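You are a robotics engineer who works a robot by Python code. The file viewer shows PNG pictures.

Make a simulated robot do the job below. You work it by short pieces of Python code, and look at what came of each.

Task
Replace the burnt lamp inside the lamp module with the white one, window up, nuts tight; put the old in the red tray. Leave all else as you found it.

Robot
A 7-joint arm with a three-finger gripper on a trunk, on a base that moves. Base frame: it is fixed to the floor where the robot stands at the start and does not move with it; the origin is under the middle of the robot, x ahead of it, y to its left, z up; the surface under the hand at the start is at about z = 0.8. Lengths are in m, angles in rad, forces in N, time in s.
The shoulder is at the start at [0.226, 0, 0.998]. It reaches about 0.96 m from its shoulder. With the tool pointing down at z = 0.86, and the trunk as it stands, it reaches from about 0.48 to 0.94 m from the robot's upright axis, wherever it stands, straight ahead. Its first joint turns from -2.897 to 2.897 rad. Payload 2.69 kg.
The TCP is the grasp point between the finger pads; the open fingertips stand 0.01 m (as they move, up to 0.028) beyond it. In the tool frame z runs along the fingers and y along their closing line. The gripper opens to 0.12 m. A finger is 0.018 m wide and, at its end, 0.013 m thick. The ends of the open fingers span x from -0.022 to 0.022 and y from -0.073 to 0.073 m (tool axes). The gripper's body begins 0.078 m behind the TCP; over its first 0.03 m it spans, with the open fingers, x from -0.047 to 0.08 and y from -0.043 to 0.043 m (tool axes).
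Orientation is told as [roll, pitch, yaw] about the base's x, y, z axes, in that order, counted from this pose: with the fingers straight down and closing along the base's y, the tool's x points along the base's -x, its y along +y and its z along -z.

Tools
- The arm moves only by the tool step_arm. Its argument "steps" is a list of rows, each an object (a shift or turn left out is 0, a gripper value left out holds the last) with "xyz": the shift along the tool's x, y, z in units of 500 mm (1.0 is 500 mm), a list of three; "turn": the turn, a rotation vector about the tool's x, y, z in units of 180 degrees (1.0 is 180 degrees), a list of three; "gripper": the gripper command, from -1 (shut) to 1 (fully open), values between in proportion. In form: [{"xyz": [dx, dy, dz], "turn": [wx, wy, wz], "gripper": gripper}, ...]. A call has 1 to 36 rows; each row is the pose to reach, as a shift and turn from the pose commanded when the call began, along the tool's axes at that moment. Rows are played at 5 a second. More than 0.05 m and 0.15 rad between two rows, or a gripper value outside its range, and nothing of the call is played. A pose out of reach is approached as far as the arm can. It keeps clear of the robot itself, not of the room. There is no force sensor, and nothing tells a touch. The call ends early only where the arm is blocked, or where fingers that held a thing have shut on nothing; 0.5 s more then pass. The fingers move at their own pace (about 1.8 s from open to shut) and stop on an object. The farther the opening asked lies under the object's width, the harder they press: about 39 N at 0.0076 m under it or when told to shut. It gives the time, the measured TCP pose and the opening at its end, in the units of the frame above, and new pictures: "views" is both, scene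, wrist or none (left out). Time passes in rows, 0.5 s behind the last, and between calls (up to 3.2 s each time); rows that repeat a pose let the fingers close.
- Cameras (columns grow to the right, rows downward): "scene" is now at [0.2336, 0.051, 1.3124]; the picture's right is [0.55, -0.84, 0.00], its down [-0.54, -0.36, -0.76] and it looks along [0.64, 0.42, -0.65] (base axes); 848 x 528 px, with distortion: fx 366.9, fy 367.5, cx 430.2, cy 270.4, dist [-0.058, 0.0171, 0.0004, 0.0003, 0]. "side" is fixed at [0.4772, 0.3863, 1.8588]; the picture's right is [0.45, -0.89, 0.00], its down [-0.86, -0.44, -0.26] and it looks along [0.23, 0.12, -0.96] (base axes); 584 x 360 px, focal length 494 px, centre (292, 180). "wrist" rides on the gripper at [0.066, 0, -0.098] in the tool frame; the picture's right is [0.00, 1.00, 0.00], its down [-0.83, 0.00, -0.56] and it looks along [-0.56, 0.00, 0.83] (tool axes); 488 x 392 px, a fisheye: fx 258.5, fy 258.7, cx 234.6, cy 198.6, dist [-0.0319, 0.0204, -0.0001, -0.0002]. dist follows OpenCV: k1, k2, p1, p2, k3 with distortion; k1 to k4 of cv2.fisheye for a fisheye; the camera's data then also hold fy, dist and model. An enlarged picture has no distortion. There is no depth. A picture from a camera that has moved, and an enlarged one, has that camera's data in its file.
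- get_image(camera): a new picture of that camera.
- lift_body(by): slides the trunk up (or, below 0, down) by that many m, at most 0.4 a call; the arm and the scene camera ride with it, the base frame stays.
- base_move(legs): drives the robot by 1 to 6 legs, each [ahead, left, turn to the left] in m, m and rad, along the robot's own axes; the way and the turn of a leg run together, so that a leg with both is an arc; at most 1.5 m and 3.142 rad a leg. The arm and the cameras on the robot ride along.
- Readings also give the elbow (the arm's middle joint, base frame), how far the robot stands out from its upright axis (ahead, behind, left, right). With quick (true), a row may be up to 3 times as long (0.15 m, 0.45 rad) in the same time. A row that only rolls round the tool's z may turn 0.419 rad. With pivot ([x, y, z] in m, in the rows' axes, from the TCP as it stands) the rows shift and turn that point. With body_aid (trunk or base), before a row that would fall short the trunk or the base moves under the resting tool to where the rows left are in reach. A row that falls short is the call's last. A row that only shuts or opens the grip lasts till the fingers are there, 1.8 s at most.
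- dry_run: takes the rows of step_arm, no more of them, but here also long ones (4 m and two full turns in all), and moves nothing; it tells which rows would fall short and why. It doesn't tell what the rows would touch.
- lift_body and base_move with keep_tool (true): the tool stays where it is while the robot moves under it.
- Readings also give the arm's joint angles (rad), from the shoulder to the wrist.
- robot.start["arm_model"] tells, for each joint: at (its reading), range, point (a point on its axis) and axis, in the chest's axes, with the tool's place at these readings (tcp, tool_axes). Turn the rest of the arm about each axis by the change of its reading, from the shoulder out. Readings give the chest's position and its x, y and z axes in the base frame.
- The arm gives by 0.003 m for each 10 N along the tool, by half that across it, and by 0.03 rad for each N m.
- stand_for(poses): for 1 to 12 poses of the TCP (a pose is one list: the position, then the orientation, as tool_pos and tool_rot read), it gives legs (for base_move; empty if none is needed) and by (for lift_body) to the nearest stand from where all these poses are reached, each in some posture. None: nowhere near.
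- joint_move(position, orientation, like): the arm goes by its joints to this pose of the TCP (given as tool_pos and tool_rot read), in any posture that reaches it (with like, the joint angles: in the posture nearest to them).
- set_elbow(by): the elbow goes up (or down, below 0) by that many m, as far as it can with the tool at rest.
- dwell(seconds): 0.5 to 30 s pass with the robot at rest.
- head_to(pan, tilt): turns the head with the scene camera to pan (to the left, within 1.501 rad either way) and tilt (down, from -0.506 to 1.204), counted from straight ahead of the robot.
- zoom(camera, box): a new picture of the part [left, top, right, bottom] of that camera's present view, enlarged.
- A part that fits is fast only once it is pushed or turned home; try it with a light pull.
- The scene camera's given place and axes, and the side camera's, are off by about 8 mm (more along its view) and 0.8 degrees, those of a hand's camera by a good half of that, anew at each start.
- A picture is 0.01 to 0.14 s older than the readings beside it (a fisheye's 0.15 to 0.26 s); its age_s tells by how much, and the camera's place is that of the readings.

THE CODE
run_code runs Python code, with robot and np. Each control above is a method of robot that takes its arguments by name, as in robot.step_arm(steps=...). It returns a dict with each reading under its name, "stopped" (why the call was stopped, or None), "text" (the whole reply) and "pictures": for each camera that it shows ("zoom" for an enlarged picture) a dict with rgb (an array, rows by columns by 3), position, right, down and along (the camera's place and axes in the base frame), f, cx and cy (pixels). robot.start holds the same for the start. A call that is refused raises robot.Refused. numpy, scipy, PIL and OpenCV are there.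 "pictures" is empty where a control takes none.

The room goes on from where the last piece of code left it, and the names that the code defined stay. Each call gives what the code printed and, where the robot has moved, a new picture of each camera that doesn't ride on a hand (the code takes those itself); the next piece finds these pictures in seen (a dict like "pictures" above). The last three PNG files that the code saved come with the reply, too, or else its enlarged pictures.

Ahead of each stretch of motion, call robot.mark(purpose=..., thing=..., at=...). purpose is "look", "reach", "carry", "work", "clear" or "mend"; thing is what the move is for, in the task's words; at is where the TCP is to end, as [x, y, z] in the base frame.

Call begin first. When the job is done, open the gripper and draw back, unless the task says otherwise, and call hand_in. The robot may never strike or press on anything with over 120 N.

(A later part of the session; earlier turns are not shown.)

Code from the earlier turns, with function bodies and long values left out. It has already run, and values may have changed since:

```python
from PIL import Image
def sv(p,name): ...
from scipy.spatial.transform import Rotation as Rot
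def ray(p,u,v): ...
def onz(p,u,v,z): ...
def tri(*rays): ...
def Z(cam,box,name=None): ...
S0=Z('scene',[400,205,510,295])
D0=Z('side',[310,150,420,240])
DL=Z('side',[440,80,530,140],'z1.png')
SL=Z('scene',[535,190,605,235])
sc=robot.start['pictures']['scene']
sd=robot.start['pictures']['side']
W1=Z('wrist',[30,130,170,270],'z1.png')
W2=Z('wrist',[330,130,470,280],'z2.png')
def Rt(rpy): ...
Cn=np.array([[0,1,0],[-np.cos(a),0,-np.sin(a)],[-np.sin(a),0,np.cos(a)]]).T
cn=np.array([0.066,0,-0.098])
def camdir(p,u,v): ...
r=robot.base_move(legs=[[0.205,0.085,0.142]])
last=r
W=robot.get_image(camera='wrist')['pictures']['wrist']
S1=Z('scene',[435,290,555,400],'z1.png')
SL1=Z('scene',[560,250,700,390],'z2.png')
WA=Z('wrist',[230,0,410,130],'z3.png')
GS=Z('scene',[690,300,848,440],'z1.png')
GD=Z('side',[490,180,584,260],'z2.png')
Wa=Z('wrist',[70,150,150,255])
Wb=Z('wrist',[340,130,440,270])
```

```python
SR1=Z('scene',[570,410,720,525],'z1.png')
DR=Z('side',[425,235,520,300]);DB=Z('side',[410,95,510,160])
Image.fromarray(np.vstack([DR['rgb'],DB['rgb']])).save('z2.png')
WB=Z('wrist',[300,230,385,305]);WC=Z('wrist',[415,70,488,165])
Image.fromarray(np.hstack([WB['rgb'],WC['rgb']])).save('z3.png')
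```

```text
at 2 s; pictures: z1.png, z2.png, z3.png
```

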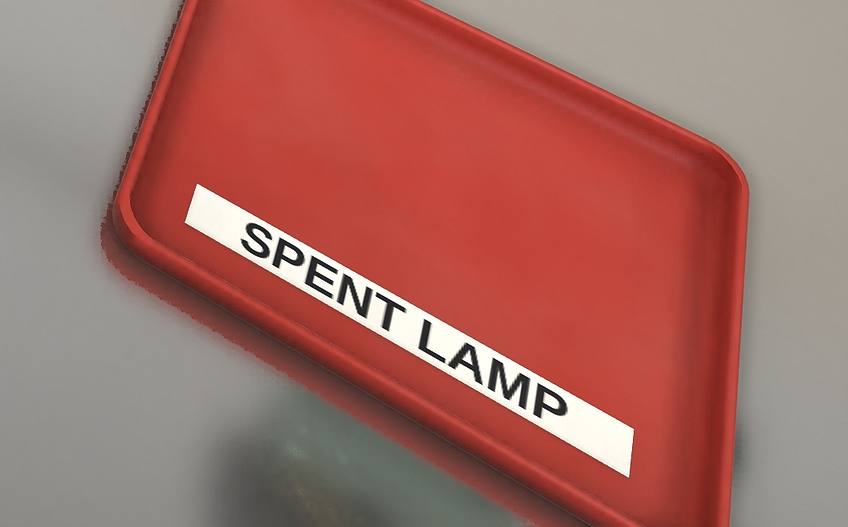

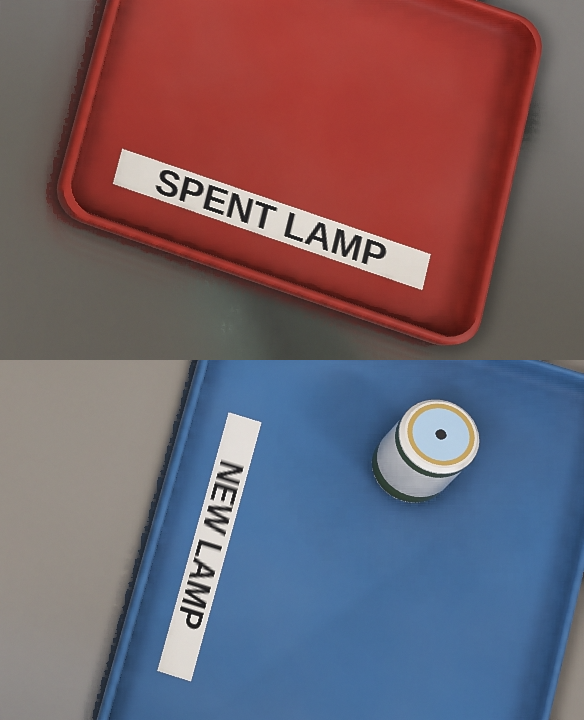

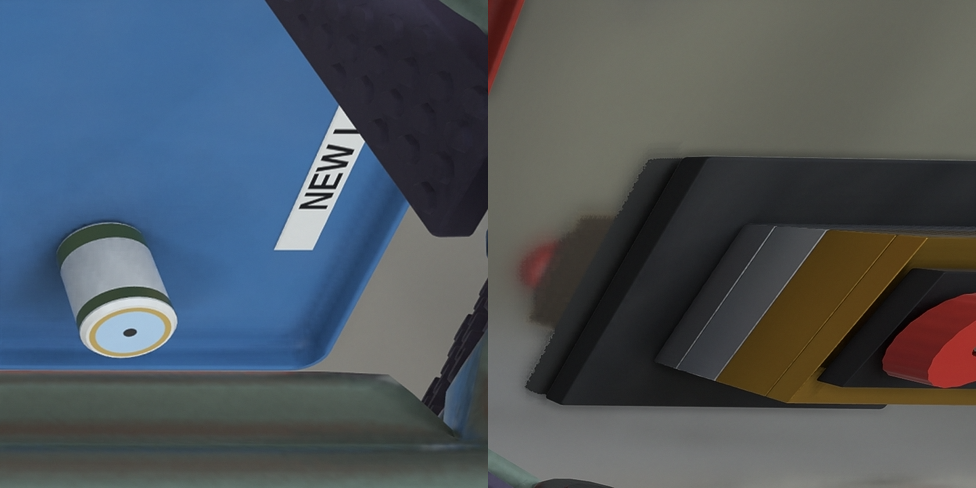

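```python
from scipy.optimize import least_squares
def axes(p):
    M=np.array([p['right'],p['down'],p['along']]).T
    U,_,V=np.linalg.svd(M); return U@V
rv=lambda v:Rot.from_rotvec(v).as_matrix()
Pc=np.array([0.8400,0.0338,0.9510]); yawc=0.1395
views={'side':('side',sd['position'],axes(sd)),'sc0':('scene',sc['position'],axes(sc)),'sc1':('scene',S1['position'],axes(S1)),'w1':('wrist',Pc.copy(),Rt([0,0,yawc]))}
obs=[]  # (view, point, dir)
def add(view,p,**k):
    for n,uv in k.items():
        d=camdir(p,*uv); obs.append((view,n,d/np.linalg.norm(d)))
add('sc0',S0,nutL=(326.5,112.5),nutR=(520.5,163.5),baseFL=(166,325),baseFR=(570,449),baseBR=(661,290),brFR=(523,271),brFL=(261,197),brBR=(578,185),midFR=(518,330),midFL=(262,255),botFR=(513,386),plFRb=(526,253),plFLb=(279,186))
add('sc0',SL,lamp=(414.5,213),bl1=(29,269),bl2=(92,283))
add('side',D0,nutL=(246.5,128),nutR=(386.5,175),baseFL=(125,231),baseFR=(411,320),baseBR=(461,150),brFR=(387,243),brFL=(201,184),brBR=(417,143),baseBL=(183,59))
add('side',DL,lamp=(303.5,170.5),bl1=(73,147),bl2=(109.5,157))
add('side',DB,bl4=(157,310),bl3=(191,321))
add('side',DR,rl1=(122,149),rl2=(431,254),rl3=(422,289.5),rl4=(113,184))
add('sc1',S1,nutL=(348.5,75),nutR=(554,168.5),baseFL=(161,260),baseFR=(579,483),baseBR=(690,273),baseBL=(298,91),brFR=(546,292),brFL=(271,158),brBR=(613,177),midFR=(534,340),midFL=(267,207),botFR=(523,386),plFRb=(550,265),plFLb=(293,142))
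add('sc1',SL1,lamp=(504,131.5),bl1=(328,125),bl2=(354.5,134),bl3=(297,273),bl4=(268.5,262))
add('sc1',SR1,rl1=(197,183.5),rl2=(634,429),rl3=(629.5,477),rl4=(185,223))
add('w1',WA,rl1=(333,185),rl2=(62,180),rl3=(64,136),rl4=(347.5,141))
add('w1',WB,lamp=(129.5,332),bl2=(274,249.5),bl1=(312,249.5))
add('w1',WC,baseFR=(708-488,157),baseBR=(562-488,405),midFR=(827-488,230),brFR=(928-488,236),brBR=(787-488,403),botFR=(747-488,225),plFRb=(911-488,268))
# tool-fixed features: (view, toolview, name, dir)
tobs=[]
def addt(view,tv,p,**k):
    for n,uv in k.items():
        d=camdir(p,*uv); tobs.append((view,tv,n,d/np.linalg.norm(d)))
addt('w1','w1',Wa,t_120_0=(359,57),t_120_1=(390.5,184),b_120_0=(141.5,292.5),b_120_1=(209,438))
addt('w1','w1',Wb,t_120_2=(122,64),t_120_3=(91.5,156),t_120_4=(79,192.5),t_120_5=(54.5,268),b_120_2=(327,192.5),b_120_3=(258,314),b_120_4=(234.5,352.5),b_120_5=(182.5,443.5))
addt('w1','w1',W2,c_120_2=(331,200)); addt('w1','w1',W1,c_120_0=(139,288))
addt('sc1','w1',GS,c_120_2=(276,179),t_120_1=(729,416),t_120_0=(741,467),t_120_2=(243,290),s1=(516,98),s2=(508,19),s3=(610,3))
addt('side','w1',GD,c_120_2=(287,184),s1=(432,170),s2=(450,85),s3=(484,150))
tool_sig={}
extra=[]
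def BA(verbose=True):
    P={};prior={}
    def par(n,v,s=None):
        P[n]=np.array(v,float); 
        if s is not None: prior[n]=(np.array(v,float),np.array(s,float))
    par('m_side',np.zeros(6),[.006,.006,.01,.01,.01,.01]);par('m_scene',np.zeros(6),[.006,.006,.01,.01,.01,.01]);par('m_wrist',np.zeros(6),[.004,.004,.005,.007,.007,.007])
    for v,(k,p,R) in views.items():
        if k!='side': par('v_'+v,np.zeros(6),[.0015]*3+[.001,.001,.002] if k=='scene' else tool_sig.get(v,[.0004]*3+[.0015]*3))
    par('fw',[.0085,.008,.013,.011],[.001,.001,.0002,.003])
    for _,_,n,_ in tobs:
        if n[1]=='_':
            g=int(n.split('_')[1]);key=n.rsplit('_',1)[0]
            if n[0]=='t': par(key,[g/2000,0.0095 if g==120 else 0.025],[.0007,.0005 if g==120 else .02])
            elif n[0]=='b': par(key,[g/2000,-.035],[.005,.03])
            else: par(key,[g/2000+.015,-.04],[.02,.03])
        else: par(n,[0,.04,-.1],[.2]*3)
    names=sorted({n for _,n,_ in obs})
    def cam(v,P):
        k,p,R=views[v]; m=P['m_'+k]
        if k!='side': e=P['v_'+v]; p=p+e[:3]; R=rv(e[3:])@R
        if k=='wrist': p=p+R@cn; R=R@Cn
        return p+R@m[:3],R@rv(m[3:])
    for n in names:
        rs=[(cam(v,P)[0],cam(v,P)[1]@d) for v,m,d in obs if m==n]
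        par(n,tri(*rs)[0])
    keys=list(P);sz=np.cumsum([0]+[len(P[k]) for k in keys])
    un=lambda x:{k:x[sz[i]:sz[i+1]] for i,k in enumerate(keys)}
    def tp(n,P):
        if n[1]!='_': return P[n]
        key,i=n.rsplit('_',1);i=int(i);y,z=P[key];w=P['fw'][{'t':0,'b':1,'c':3}[n[0]]];o=P['fw'][2]
        return np.array([[w,-w,o+w,o-w,-o+w,-o-w][i],-y if i<2 else y,z])
    def res(x,rep=False):
        Q=un(x);C={v:cam(v,Q) for v in views};out=[];lab=[]
        def one(v,X,d,n):
            p,R=C[v];q=R.T@(X-p);L=np.linalg.norm(q);e=(q/L-d)*L
            out.append(e/(0.0002+0.0004*L));lab.append((v,n,round(float(np.linalg.norm(e))*1000,2)))
        for v,n,d in obs: one(v,Q[n],d,n)
        for v,tv,n,d in tobs:
            _,p,R=views[tv];e=Q['v_'+tv];one(v,p+e[:3]+rv(e[3:])@R@tp(n,Q),d,n)
        if rep: return lab,C
        for n,(m,s) in prior.items(): out.append((Q[n]-m)/s)
        for grp in [('nutL','nutR'),('baseFL','baseFR','baseBR','baseBL'),('brFR','brFL','brBR'),('rl1','rl2','rl3','rl4'),('bl1','bl2','bl3','bl4'),('midFR','midFL')]:
            z=np.array([Q[g][2] for g in grp]);out.append((z-z.mean())/0.0002)
        for f in extra: out.append(f(Q))
        return np.concatenate(out)
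    s=least_squares(res,np.concatenate([P[k] for k in keys]),x_scale=0.001,loss='soft_l1',f_scale=2,max_nfev=25)
    Q=un(s.x);lab,C=res(s.x,True)
    if verbose:
        sdv=un(np.sqrt(np.diag(np.linalg.inv(s.jac.T@s.jac))))
        for k in keys: print(k,Q[k],'+-',np.round(sdv[k]*1000,1))
        print(s.cost,sorted(lab,key=lambda a:-a[2])[:10])
    return Q,C
Q,C=BA()
```

```text
m_side [ 0.0026 -0.0024  0.0148  0.0031  0.0062  0.0042] +- [3.5 3.5 5.9 3.4 3.4 2.6]
m_scene [ 0.0027  0.0004 -0.0006 -0.0052 -0.0075  0.0015] +- [2.7 2.5 3.5 2.8 3.5 2.4]
m_wrist [-0.0076  0.0085 -0.0041  0.0004  0.01   -0.0045] +- [0.5 1.  1.5 3.  3.4 1.2]
v_sc0 [0.0011 0.0011 0.0001 0.0002 0.0001 0.001 ] +- [1.3 1.4 1.2 1.  0.9 1.6]
v_sc1 [-0.0005 -0.0014 -0.0003 -0.0002  0.0001 -0.0006] +- [1.2 1.4 1.2 1.  0.9 1.6]
v_w1 [-0.0001  0.      0.0021  0.0013  0.0002  0.0008] +- [0.4 0.4 1.8 1.6 1.5 1.5]
fw [0.009  0.0093 0.013  0.0105] +- [0.1 0.2 0.1 0.4]
t_120 [0.0604 0.0075] +- [0.4 1.6]
b_120 [ 0.0624 -0.0384] +- [0.4 1.6]
c_120 [ 0.0734 -0.043 ] +- [0.5 1.7]
s1 [ 0.0181  0.043  -0.0933] +- [1.2 0.8 2. ]
s2 [-0.0155  0.0429 -0.0938] +- [1.3 0.8 2. ]
s3 [ 0.0168  0.0425 -0.128 ] +- [1.4 0.9 2. ]
baseBL [0.8139 0.436  0.8208] +- [1.3 2.5 2.7]
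baseBR [0.8347 0.2814 0.8208] +- [1.  1.6 2.7]
baseFL [0.7163 0.423  0.8209] +- [1.4 2.4 2.7]
baseFR [0.7379 0.2684 0.8207] +- [1.1 1.5 2.7]
bl1 [1.0579 0.273  0.8144] +- [2.  1.8 3. ]
bl2 [1.0599 0.2594 0.8144] +- [2.  1.8 3. ]
bl3 [0.9433 0.2433 0.8144] +- [1.4 1.5 3. ]
bl4 [0.9413 0.2567 0.8144] +- [1.4 1.6 3. ]
botFR [0.7555 0.3003 0.8222] +- [1.1 1.7 2.7]
brBR [0.8098 0.3079 0.8729] +- [1.  1.7 2.6]
brFL [0.7417 0.3972 0.8729] +- [1.2 2.2 2.6]
brFR [0.755  0.3003 0.8729] +- [1.  1.6 2.6]
lamp [1.0687 0.1981 0.8474] +- [2.  1.4 2.9]
midFL [0.7419 0.3973 0.8475] +- [1.3 2.2 2.7]
midFR [0.7552 0.3003 0.8475] +- [1.1 1.6 2.7]
nutL [0.7713 0.389  0.8953] +- [1.2 2.1 2.6]
nutR [0.7808 0.3168 0.8953] +- [1.1 1.7 2.6]
plFLb [0.7539 0.3973 0.8707] +- [2.3 2.5 3.4]
plFRb [0.7637 0.3041 0.8735] +- [1.  1.6 2.6]
rl1 [0.7234 0.1534 0.8111] +- [1.  0.9 2.7]
rl2 [0.7394 0.0361 0.811 ] +- [0.9 0.6 2.7]
rl3 [0.7259 0.0341 0.811 ] +- [0.9 0.6 2.7]
rl4 [0.7098 0.1516 0.8111] +- [1.  0.9 2.7]
56.43522729944683 [('side', 'baseFL', 2.2), ('sc1', 't_120_2', 1.29), ('side', 'brFR', 0.92), ('side', 's3', 0.8), ('w1', 'b_120_0', 0.72), ('side', 'rl3', 0.64), ('sc1', 'baseFR', 0.62), ('side', 'bl4', 0.59), ('side', 'brBR', 0.53), ('side', 'rl2', 0.52)]
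at 2 s; pictures: none, as the robot has not moved
```

```python
gapc=0.12
def rows_for(path):
    R=Rt([0,0,yawc]);rows=[]
    for p,y,g in path:
        row={'xyz':(R.T@(np.array(p)-Pc)/0.5).tolist(),'turn':[0,0,float(-(y-yawc)/np.pi)]}
        if g is not None: row['gripper']=float(np.clip(g/0.06-1,-1,1))
        rows.append(row)
    return rows
log=[]
def play(path,**k):
    global Pc,yawc,gapc,last
    r=robot.step_arm(steps=rows_for(path),**k); last=r
    Pc=np.array(path[-1][0],float);yawc=path[-1][1]
    for _,_,g in path:
        if g is not None: gapc=g
    e=np.array(r['tool_pos'])-Pc; ey=(r['tool_rot'][2]-yawc+np.pi)%(2*np.pi)-np.pi
    log.append((Pc.copy(),yawc,r['tool_pos'],r['tool_rot'],r['joint angles']))
    print('t',r['time_s'],'cmd',Pc,round(yawc,3),'err mm',np.round(e*1000,1),'rot',r['tool_rot'][:2],round(ey,3),'gap',r['finger_gap'],'q',r['joint angles'],'trunk',r['trunk travel left (down, up)'][1])
    if r['stopped']: print('STOPPED',r['text']); raise RuntimeError('stopped')
    return r
def dry(path): print(robot.dry_run(steps=rows_for(path))['text'])
H=[0.781,0.317,0.965]
for y in (-4.3,-4.55,-4.8,-5.2):
    print(y);dry([(Pc+(H-Pc)*s,yawc+(y-yawc)*s,None) for s in np.linspace(0,1,33)[1:]])
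dry([([1.0687,0.198,0.95],0.14,None),([1.0687,0.198,0.85],0.14,None)])
dry([([0.62,0.5,0.95],0.14,None),([0.62,0.5,0.83],0.14,None),([0.72,0.62,0.83],0.14,None)])
```

```text
-4.3
every row is in reach
-4.55
every row is in reach
-4.8
every row is in reach
-5.2
would fall short: row 31, 32 (row 31: joint 2, 7 at its end (1 is at the shoulder); short by 0.011 m and 0.175 rad; another posture of the arm reaches the last pose; with body_aid the robot looks for a place from which the rows are in reach)
every row is in reach
every row is in reach
at 2 s; pictures: scene, side
```

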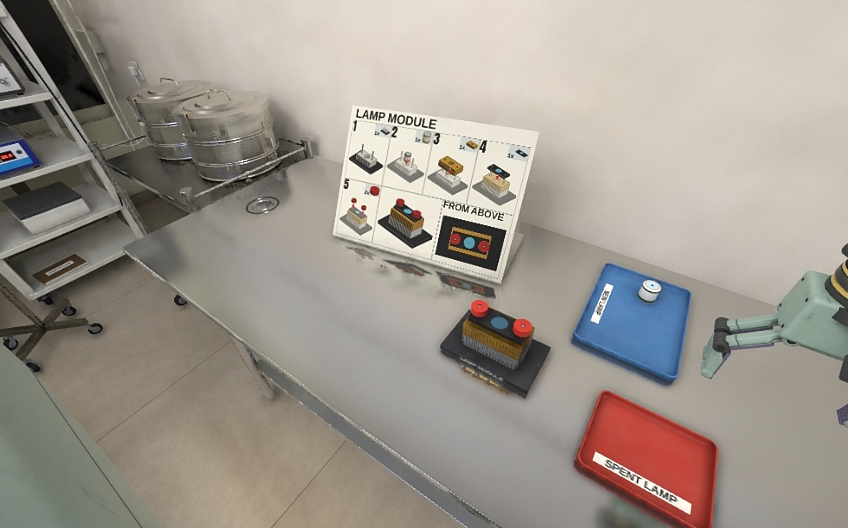

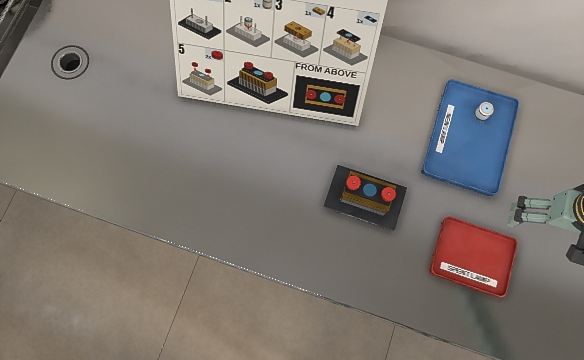

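```python
H=np.array([0.781,0.317,0.952]);y=-4.35
robot.mark(purpose='reach',thing='right nut',at=H.tolist())
ss=np.linspace(0,1,32)[1:]
sm=lambda s:s*s*(3-2*s)
play([(Pc+(H-Pc)*sm(s),yawc+(y-yawc)*s,0.046) for s in ss])
def WI(name=None):
    p=robot.get_image(camera='wrist')['pictures']['wrist']
    if name: sv(p,name)
    return p
w=WI('w.png');print(w['position']-Rt([0,0,yawc])@cn)
views['w2']=('wrist',Pc.copy(),Rt([0,0,yawc]))
S2=Z('scene',[440,200,620,370],'z1.png');print(S2['position'])
```

```text
t 8.6 cmd [0.781 0.317 0.952] -4.35 err mm [-0.6  0.1  0.7] rot [-0.003, 0.001] -0.003 gap 0.0453 q [0.778, 1.99, -1.304, 2.007, -1.082, 1.614, 2.649] trunk 0.038
[0.78   0.3153 0.9523]
[0.4211 0.1833 1.3128]
at 9 s; pictures: scene, side, w.png, z1.png
```

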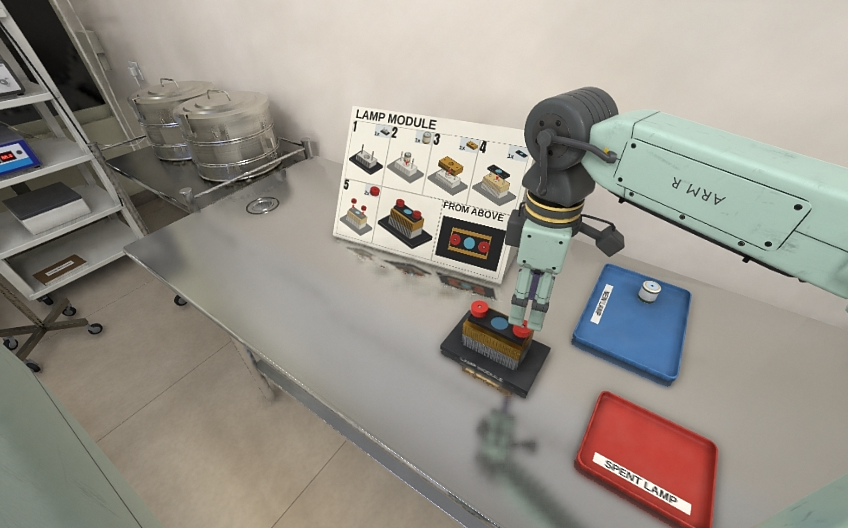

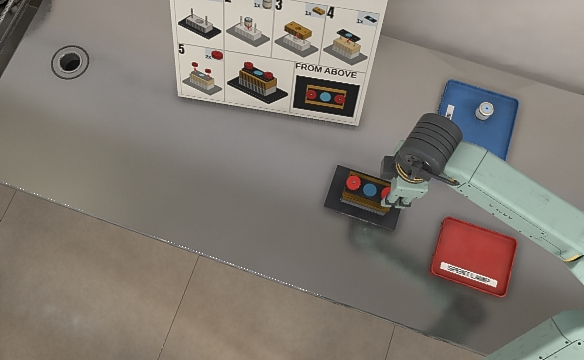

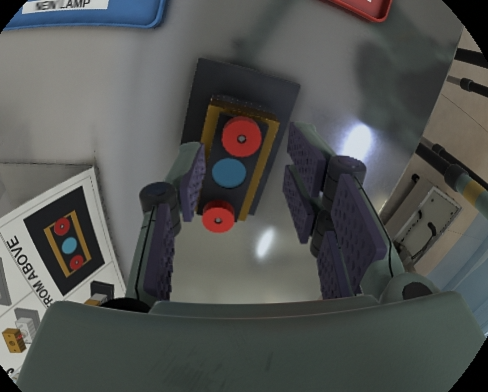

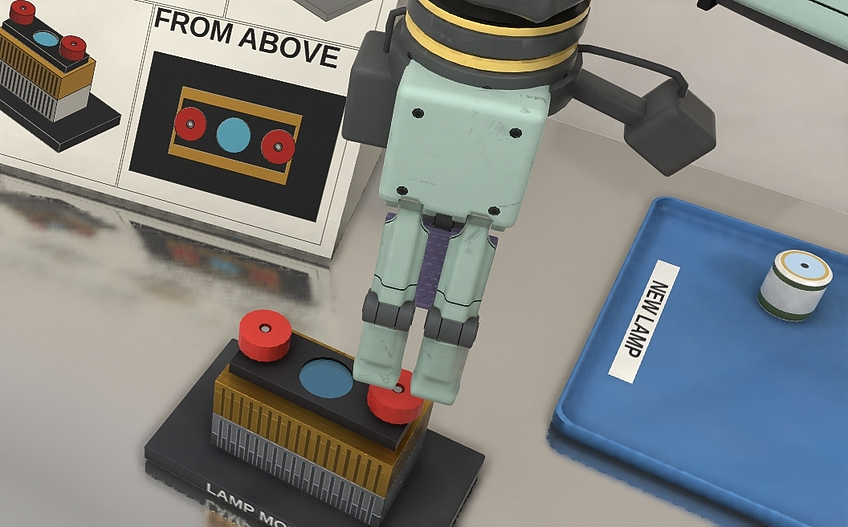

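```python
def big(ps,name,s=2):
    im=np.hstack([p['rgb'] if isinstance(p,dict) else p for p in ps]);Image.fromarray(im).resize((im.shape[1]*s,im.shape[0]*s),Image.LANCZOS).save(name)
A2=Z('wrist',[185,50,305,170]);B2=Z('wrist',[170,115,320,250]);big([A2,B2],'z1.png')
C2=Z('wrist',[10,0,130,60],'z2.png')
D2=Z('side',[360,150,450,220],'z3.png')
```

```text
at 9 s; pictures: z1.png, z2.png, z3.png
```

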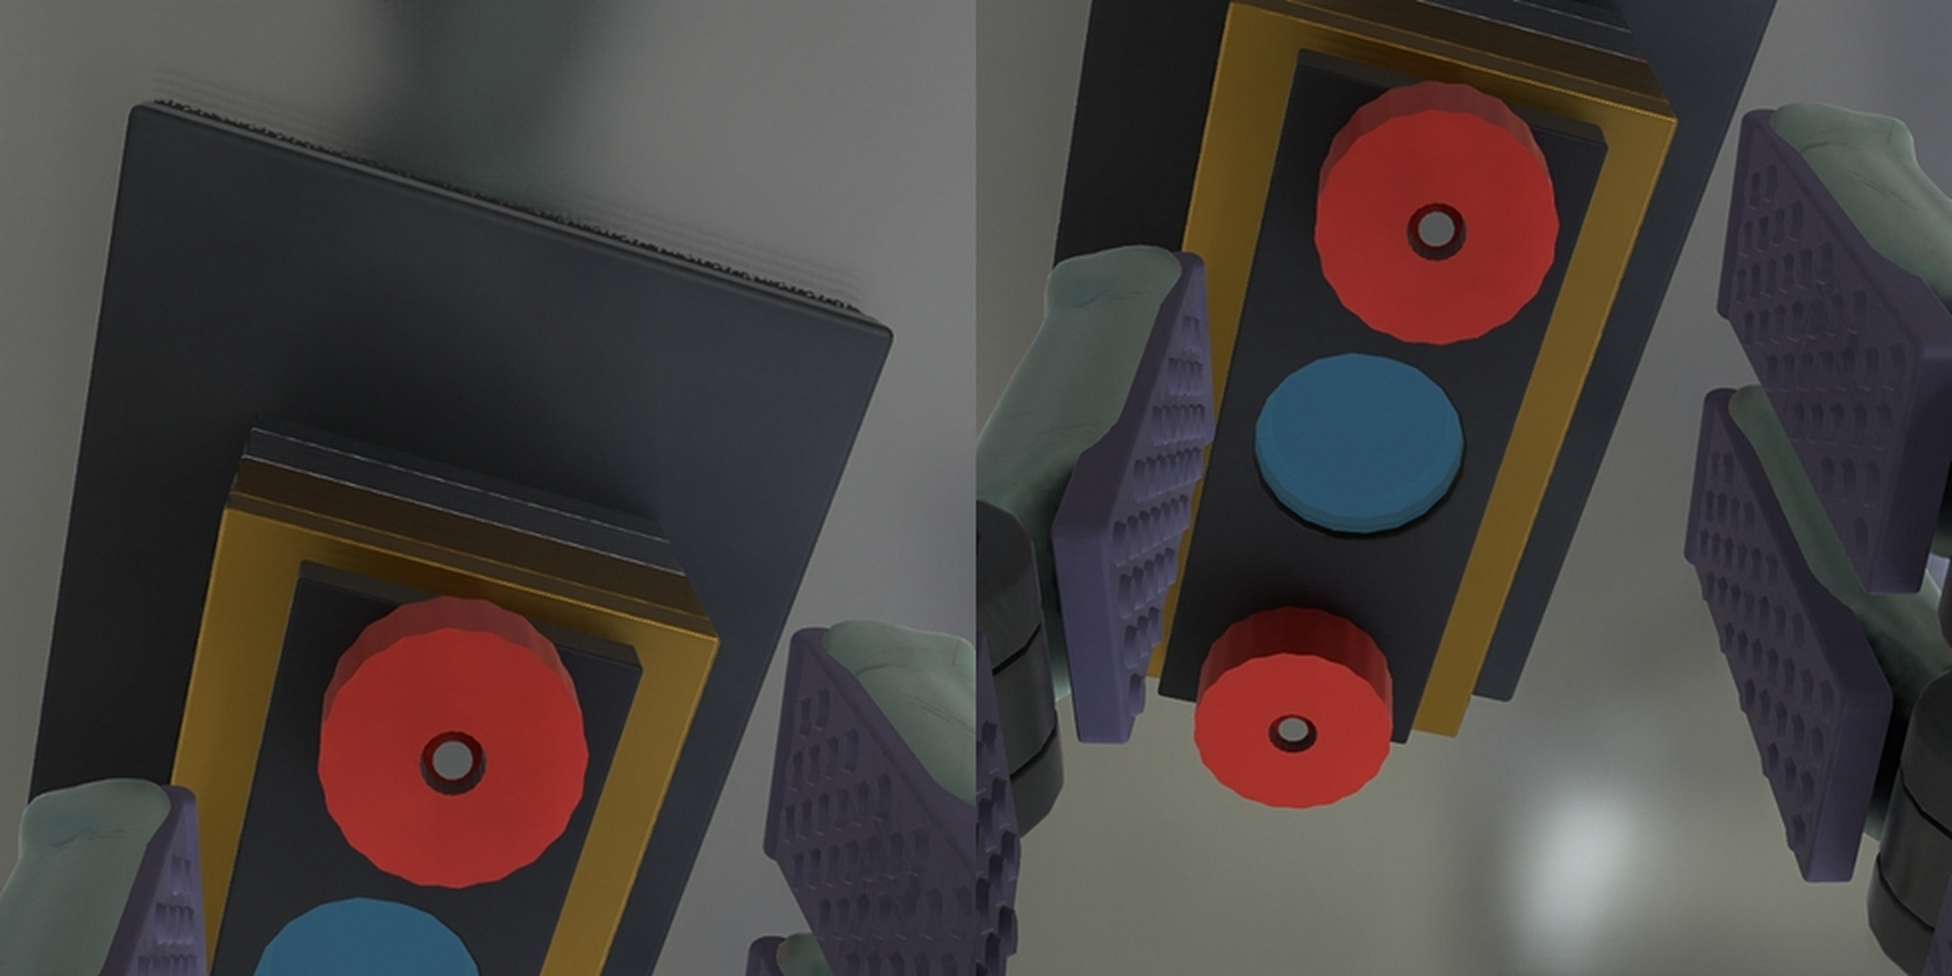

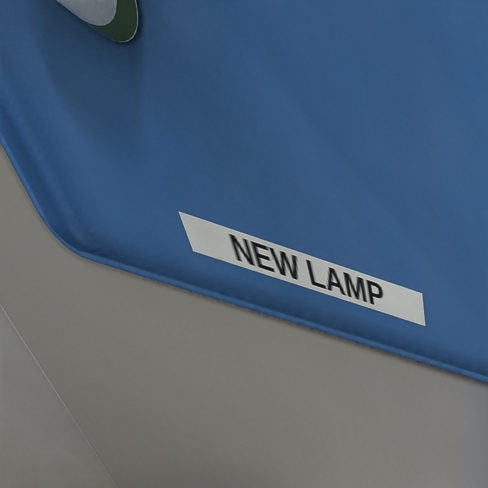

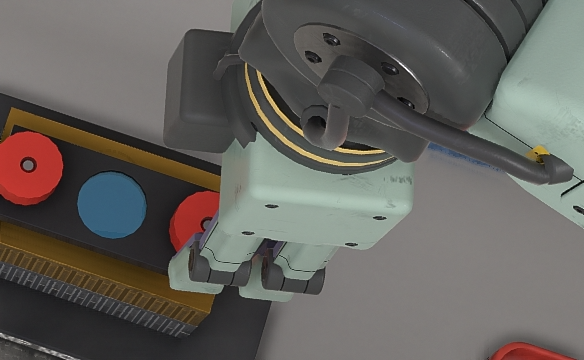

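```python
h=lambda u,v:((u%976)/2-.25,v/2-.25)
add('w2',A2,nutR=h(453,763),baseBR=h(130,107),baseFR=h(894,337),brBR=h(224,509),brFR=h(719,640),midFR=h(685,575))
add('w2',B2,nutR=h(1436.5,231.5),nutL=h(1292,733),brFL=h(1457,737),baseFL=h(1510,701))
add('w2',C2,bl2=(178,211),bl1=(192,251),bl4=(426,326),bl3=(422.5,293))
addt('w2','w2',B2,t_45_0=h(1203,255),t_45_1=h(1214,441),t_45_2=h(1744,112),t_45_3=h(1717,312),t_45_4=h(1705,391),t_45_5=h(1684,558))
addt('sc1','w2',S2,s1=(494,210.5),s2=(402,190),s3=(515,132.5))
addt('side','w2',D2,s1=(351,244.5),s2=(248,232.5),s3=(380,218))
obs=[o for o in obs if not(o[0]=='side' and o[1]=='baseFL')]
tobs=[o for o in tobs if not(o[0]=='sc1' and o[2]=='t_120_2')]
_ls=least_squares
least_squares=lambda f,x,**k:_ls(f,x,x_scale=0.001,max_nfev=25)
Q,C=BA()
```

```text
m_side [ 0.0001 -0.003   0.0116  0.0035  0.0055  0.0076] +- [2.1 1.8 2.4 1.7 1.9 1.9]
m_scene [ 0.0012  0.0009 -0.0007 -0.0073 -0.0078  0.0075] +- [1.6 1.5 1.8 1.8 2.2 1.8]
m_wrist [-0.0076  0.0078 -0.0028  0.0028  0.01   -0.0047] +- [0.3 0.4 0.8 1.7 1.9 0.9]
v_sc0 [-0.0002  0.0011 -0.0001  0.0001 -0.0002  0.0005] +- [1.2 1.2 1.2 0.9 0.9 1.6]
v_sc1 [ 0.0004 -0.0012  0.0001 -0.0001  0.0003 -0.0005] +- [1.1 1.2 1.2 0.9 0.9 1.6]
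v_w1 [-0.0003 -0.     -0.0001 -0.0003 -0.0001 -0.0043] +- [0.4 0.4 0.3 1.3 1.4 1.2]
v_w2 [ 0.0002  0.      0.0001 -0.0002  0.0003  0.0058] +- [0.4 0.4 0.3 1.4 1.4 1.2]
fw [0.0091 0.0092 0.0131 0.0106] +- [0.1 0.1 0.1 0.4]
t_120 [0.0606 0.0096] +- [0.3 0.5]
b_120 [ 0.0625 -0.0367] +- [0.4 0.6]
c_120 [ 0.0733 -0.0414] +- [0.4 0.8]
s1 [ 0.0174  0.0422 -0.0915] +- [0.6 0.4 0.9]
s2 [-0.0163  0.042  -0.0918] +- [0.6 0.5 0.9]
s3 [ 0.0174  0.0421 -0.1271] +- [0.6 0.5 0.8]
t_45 [0.0231 0.0274] +- [0.2 0.6]
baseBL [0.8157 0.4393 0.8145] +- [0.8 1.  1.1]
baseBR [0.8359 0.2831 0.8145] +- [0.5 0.6 1.1]
baseFL [0.7187 0.4272 0.8144] +- [0.6 0.9 1.1]
baseFR [0.7382 0.2708 0.8144] +- [0.5 0.5 1.1]
bl1 [1.0611 0.2737 0.8074] +- [1.  0.8 1.3]
bl2 [1.0628 0.2599 0.8074] +- [1.  0.8 1.3]
bl3 [0.9452 0.244  0.8074] +- [0.7 0.6 1.3]
bl4 [0.9432 0.2577 0.8074] +- [0.7 0.6 1.3]
botFR [0.7561 0.3025 0.8163] +- [0.5 0.7 1.2]
brBR [0.8109 0.3097 0.8673] +- [0.4 0.6 1. ]
brFL [0.7434 0.4005 0.8673] +- [0.5 0.8 1. ]
brFR [0.756  0.3026 0.8673] +- [0.4 0.6 1. ]
lamp [1.0718 0.1983 0.8405] +- [1.2 0.8 1.3]
midFL [0.7435 0.4007 0.8417] +- [0.8 0.9 1.1]
midFR [0.7561 0.3026 0.8417] +- [0.4 0.6 1.1]
nutL [0.7728 0.3917 0.8901] +- [0.5 0.8 1. ]
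nutR [0.7818 0.3188 0.8902] +- [0.4 0.6 1. ]
plFLb [0.7551 0.4002 0.8656] +- [2.  1.5 2.4]
plFRb [0.7646 0.3061 0.8681] +- [0.5 0.7 1.1]
rl1 [0.723  0.1545 0.8055] +- [0.5 0.5 1.1]
rl2 [0.7385 0.0363 0.8054] +- [0.5 0.5 1.1]
rl3 [0.7249 0.0343 0.8054] +- [0.5 0.5 1.1]
rl4 [0.7092 0.1527 0.8055] +- [0.5 0.5 1.1]
59.97727863272117 [('side', 'brFL', 1.35), ('side', 'bl4', 0.91), ('side', 's2', 0.88), ('side', 'baseFR', 0.68), ('w1', 'b_120_0', 0.67), ('side', 'bl2', 0.64), ('side', 's1', 0.6), ('side', 'bl3', 0.59), ('side', 's2', 0.58), ('sc1', 'plFRb', 0.56)]
at 9 s; pictures: none, as the robot has not moved
```

```python
class DD(dict):
    def get(s,k,d=None): return s[k] if k in s else [.0007]*3+[.003,.003,.008]
tool_sig=DD(); tool_sig['w2']=[.0001]*3+[.003,.003,.008]
Q,C=BA()
def cray(v,p,uv): return C[v][0],C[v][1]@(lambda d:d/np.linalg.norm(d))(camdir(p,*uv))
def hitz(r,z): o,d=r; return o+d*(z-o[2])/d[2]
zt=Q['nutR'][2]
print('nut dia',np.linalg.norm(hitz(cray('w2',A2,h(318,765)),zt)-hitz(cray('w2',A2,h(588,755)),zt)),'hole',np.linalg.norm(hitz(cray('w2',A2,h(420,763)),zt)-hitz(cray('w2',A2,h(486,763)),zt)))
print('plate FR top',tri(cray('w2',A2,h(642,670)),cray('sc1',S1,(552,251))))
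print('plate FL top',tri(cray('w2',B2,h(1408,743)),cray('sc1',S1,(293,127))))
def vline(r,xy):
    o,d=r;s=((np.array(xy[:2])-o[:2])@d[:2])/(d[:2]@d[:2]);return o+s*d
print('table',vline(cray('sc1',S1,(576,499)),Q['baseFR']),vline(cray('sc1',S1,(162,277)),Q['baseFL']),vline(cray('w1',WC,(685-488,157)),Q['baseFR']))
```

```text
m_side [-0.0007  0.0002  0.0084  0.0054  0.0043  0.002 ] +- [2.2 2.3 2.9 2.3 2.2 2.8]
m_scene [ 0.0024  0.0024 -0.0023 -0.0071 -0.0115  0.0037] +- [1.7 1.8 2.  2.2 2.7 2.4]
m_wrist [-0.0072  0.0076 -0.0022  0.0018  0.007  -0.0041] +- [0.4 0.4 0.9 2.4 2.5 1. ]
v_sc0 [-0.      0.0005 -0.0002 -0.0001 -0.0001  0.0004] +- [1.2 1.2 1.2 0.9 0.9 1.6]
v_sc1 [ 0.0001 -0.0007  0.0001  0.0001  0.0002 -0.0001] +- [1.2 1.2 1.2 0.9 0.9 1.6]
v_w1 [-0.0004 -0.0001  0.0001 -0.0001 -0.0002 -0.0007] +- [0.6 0.6 0.5 2.2 2.4 2.9]
v_w2 [ 0.      0.     -0.     -0.0006  0.0005  0.0164] +- [0.1 0.1 0.1 2.4 2.4 3.2]
fw [0.0091 0.0092 0.013  0.0101] +- [0.1 0.1 0.1 0.5]
t_120 [0.0603 0.0096] +- [0.4 0.5]
b_120 [ 0.0622 -0.0364] +- [0.4 0.6]
c_120 [ 0.0736 -0.0406] +- [0.4 0.9]
s1 [ 0.0165  0.0424 -0.0907] +- [0.7 0.5 0.9]
s2 [-0.0174  0.0421 -0.0911] +- [0.7 0.5 0.9]
s3 [ 0.0165  0.0423 -0.1264] +- [0.7 0.6 0.9]
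t_45 [0.023  0.0273] +- [0.2 0.6]
baseBL [0.8148 0.4408 0.8128] +- [0.8 1.  1.2]
baseBR [0.836  0.284  0.8128] +- [0.4 0.6 1.2]
baseFL [0.7172 0.4277 0.8127] +- [0.7 0.8 1.2]
baseFR [0.738  0.2711 0.8127] +- [0.4 0.5 1.2]
bl1 [1.0635 0.2762 0.8047] +- [1.2 1.1 1.4]
bl2 [1.0653 0.2623 0.8047] +- [1.2 1.1 1.4]
bl3 [0.9468 0.2455 0.8047] +- [0.8 0.8 1.5]
bl4 [0.9447 0.2593 0.8047] +- [0.8 0.8 1.5]
botFR [0.7559 0.3031 0.8144] +- [0.5 0.6 1.3]
brBR [0.8107 0.3105 0.8658] +- [0.3 0.6 1.1]
brFL [0.7422 0.4012 0.8658] +- [0.6 0.7 1.1]
brFR [0.7556 0.303  0.8658] +- [0.4 0.5 1.1]
lamp [1.0742 0.2002 0.8382] +- [1.3 1.  1.5]
midFL [0.7425 0.4014 0.8401] +- [0.8 0.8 1.2]
midFR [0.7558 0.303  0.8401] +- [0.4 0.5 1.2]
nutL [0.7717 0.3925 0.8887] +- [0.5 0.7 1.1]
nutR [0.7813 0.3194 0.8887] +- [0.3 0.5 1.1]
plFLb [0.7542 0.4011 0.864 ] +- [2.  1.5 2.4]
plFRb [0.7643 0.3067 0.8665] +- [0.5 0.6 1.2]
rl1 [0.7231 0.1544 0.8045] +- [0.5 0.5 1.2]
rl2 [0.7389 0.036  0.8045] +- [0.7 0.7 1.2]
rl3 [0.7253 0.034  0.8045] +- [0.7 0.7 1.2]
rl4 [0.7092 0.1525 0.8045] +- [0.5 0.5 1.2]
38.62115238766759 [('side', 'brFL', 1.13), ('side', 's2', 0.75), ('w1', 'b_120_0', 0.65), ('side', 'bl4', 0.63), ('sc1', 't_120_1', 0.53), ('w1', 'b_120_4', 0.52), ('side', 'baseFR', 0.48), ('sc1', 'plFRb', 0.48), ('w1', 'c_120_0', 0.47), ('side', 'brFR', 0.46)]
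nut dia 0.027148159389933445 hole 0.0066424475017193875
plate FR top (array([0.7641, 0.3073, 0.874 ]), [np.float64(1.9575906763257777e-05), np.float64(1.957590676321411e-05)])
plate FL top (array([0.7517, 0.3993, 0.8744]), [np.float64(0.0004273456562955241), np.float64(0.0004273456562953766)])
table [0.7382 0.2705 0.8032] [0.7174 0.4276 0.8029] [0.7379 0.271  0.8036]
at 9 s; pictures: none, as the robot has not moved
```

```python
def line(to,yaw=None,g=None,v=0.03,n=None,frm=None):
    p0,y0=(Pc,yawc) if frm is None else (np.array(frm[0]),frm[1])
    to=np.array(to,float); yaw=y0 if yaw is None else yaw
    if n is None: n=int(max(1,np.ceil(np.linalg.norm(to-p0)/v),np.ceil(abs(yaw-y0)/0.148)))
    return [(p0+(to-p0)*s,y0+(yaw-y0)*s,g) for s in np.linspace(0,1,n+1)[1:]]
NR=np.array([0.7813,0.3194,0.905])
robot.mark(purpose='reach',thing='right nut',at=NR.tolist())
play(line(NR,v=0.01))
views['w3']=('wrist',Pc.copy(),Rt([0,0,yawc]))
w=WI('w.png')
A3=Z('wrist',[170,60,325,200]);B3=Z('wrist',[160,120,330,300]);big([A3,B3],'z1.png')
S3=Z('scene',[450,250,590,380],'z2.png')
```

```text
t 10.1 cmd [0.7813 0.3194 0.905 ] -4.35 err mm [-0.1 -0.3  0.8] rot [0.001, 0.003] 0.002 gap 0.0453 q [0.768, 1.95, -1.395, 2.063, -1.155, 1.543, 2.669] trunk 0.038
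at 10 s; pictures: scene, side, w.png, z1.png, z2.png
```

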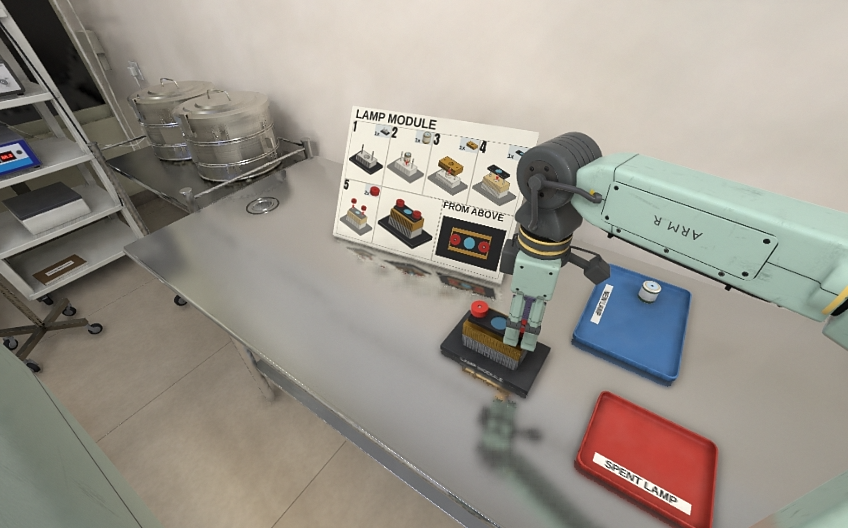

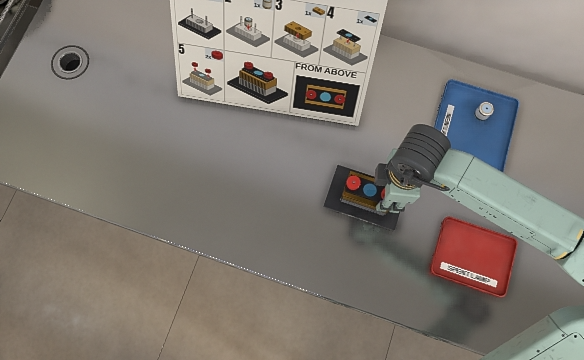

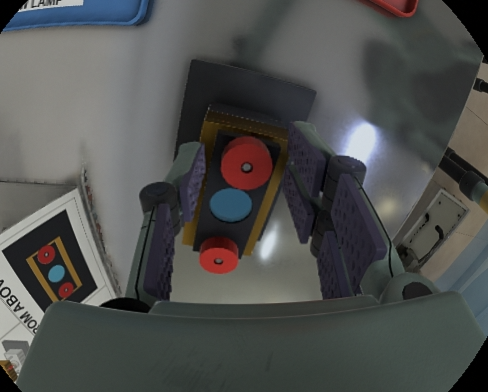

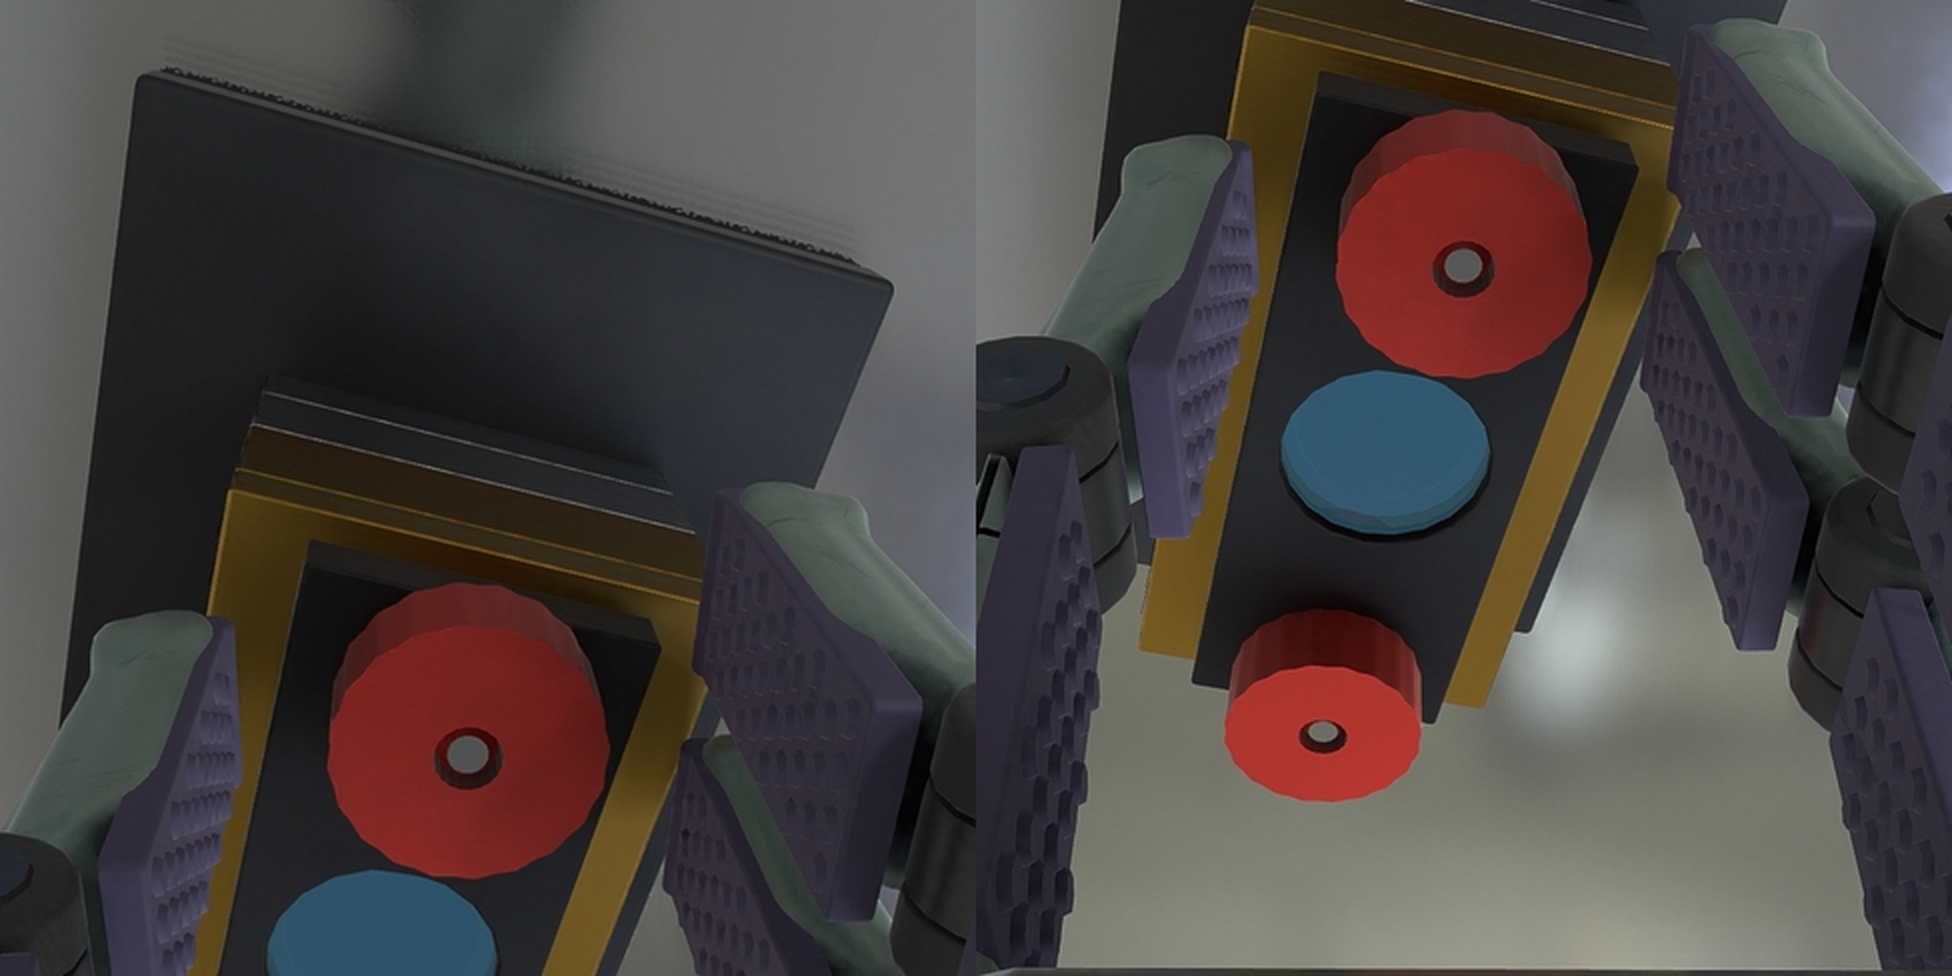

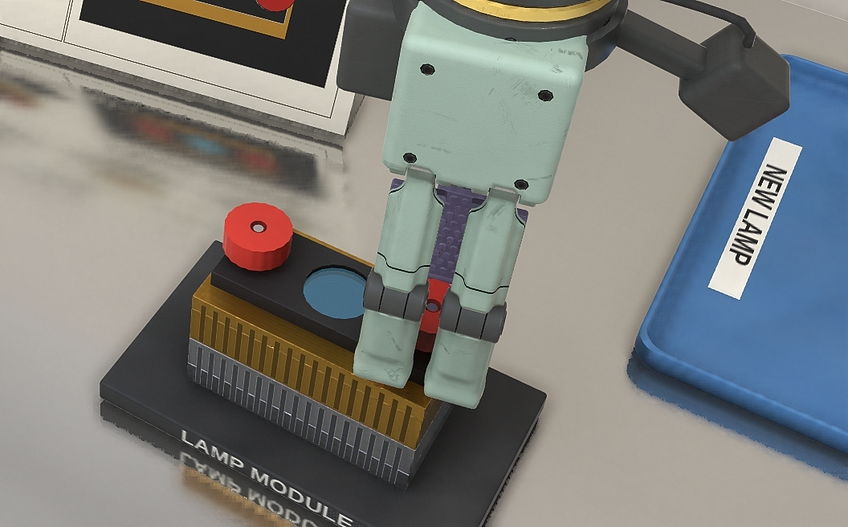

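```python
add('w3',A3,nutR=h(468,759),baseBR=h(136,76),baseFR=h(895,290),brBR=h(229,490),plBR=h(305,562),plFR=h(661,646))
add('w3',B3,nutR=h(1463.5,269),nutL=h(1322.5,736.5),brFL=h(1483,709),brBL=h(1139,651),baseFL=h(1532,634),plBL=h(1191,684),plFL=h(1436,724))
add('w2',A2,plFR=h(642,670),plBR=h(298,576));add('w2',B2,plFL=h(1408,743),plBL=h(1158,695))
add('sc1',S1,plFR=(552,251),plFL=(293,127))
addt('sc1','w3',S3,s1=(521.5,184.5),s2=(410,158),s3=(545.5,95.5))
obs=[o for o in obs if o[1] not in('plFLb',)]
Q,C=BA(False)
def toolpose(v):
    _,p,R=views[v];e=Q['v_'+v];return p+e[:3],rv(e[3:])@R
for k in ['m_wrist','v_w1','v_w2','v_w3','t_45','nutR','nutL','plFR','plFL','plBR','plBL','brFR','brFL','brBR','brBL']: print(k,Q[k])
p,R=toolpose('w3');print('nut in tool',R.T@(Q['nutR']-p))
```

```text
m_wrist [-0.0072  0.0076 -0.0022  0.002   0.0072 -0.0042]
v_w1 [-0.0005 -0.0001  0.0001 -0.0003 -0.0004 -0.0009]
v_w2 [-0.      0.     -0.     -0.0009  0.0003  0.0159]
v_w3 [ 0.0005 -0.0007  0.0004  0.      0.0003  0.0022]
t_45 [0.023  0.0273]
nutR [0.7813 0.3194 0.8887]
nutL [0.7717 0.3925 0.8887]
plFR [0.7642 0.3072 0.8738]
plFL [0.7517 0.3992 0.8742]
plBR [0.8014 0.3118 0.8742]
plBL [0.7891 0.404  0.8745]
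brFR [0.7556 0.303  0.8658]
brFL [0.7423 0.4012 0.8658]
brBR [0.8107 0.3104 0.8658]
brBL [0.8099 0.269  1.0049]
nut in tool [-0.0007  0.0002  0.0167]
at 10 s; pictures: none, as the robot has not moved
```

```python
def wcam():
    m=Q['m_wrist'];return cn+Cn@m[:3],Cn@rv(m[3:])
def tray(p,uv):
    o,R=wcam();d=R@camdir(p,*uv);return o,d/np.linalg.norm(d)
NB=[212,130,282,200]
N0=Z('wrist',NB)
NR=np.array([0.7812,0.3198,0.9048])
robot.mark(purpose='reach',thing='right nut',at=NR.tolist())
play([(NR,yawc,0.0)])
N1=Z('wrist',NB)
robot.mark(purpose='work',thing='right nut',at=(NR+[0,0,0.0007]).tolist())
path=[(NR+[0,0,0.0007*s],yawc+1.75*s,None) for s in (0.08,0.25,0.47,0.69,0.88,0.98,1.0)]
try: play(path)
except robot.Refused as e: print(e)
N2=Z('wrist',NB);big([N0,N1,N2],'z1.png',1)
w=WI('w.png');S=Z('scene',[450,280,590,400],'z2.png')
```

```text
t 11.1 cmd [0.7812 0.3198 0.9048] -4.35 err mm [ 0.4  1.2 -0.7] rot [-0.001, 0.001] 0.004 gap 0.026 q [0.768, 1.95, -1.395, 2.063, -1.157, 1.539, 2.669] trunk 0.038
t 13.0 cmd [0.7812 0.3198 0.9055] -2.6 err mm [-0.9  0.8 -0.3] rot [-0.005, 0.001] 0.001 gap 0.026 q [0.724, 1.766, -1.293, 2.063, -1.262, 1.714, 0.984] trunk 0.038
at 13 s; pictures: scene, side, z1.png, w.png, z2.png
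```

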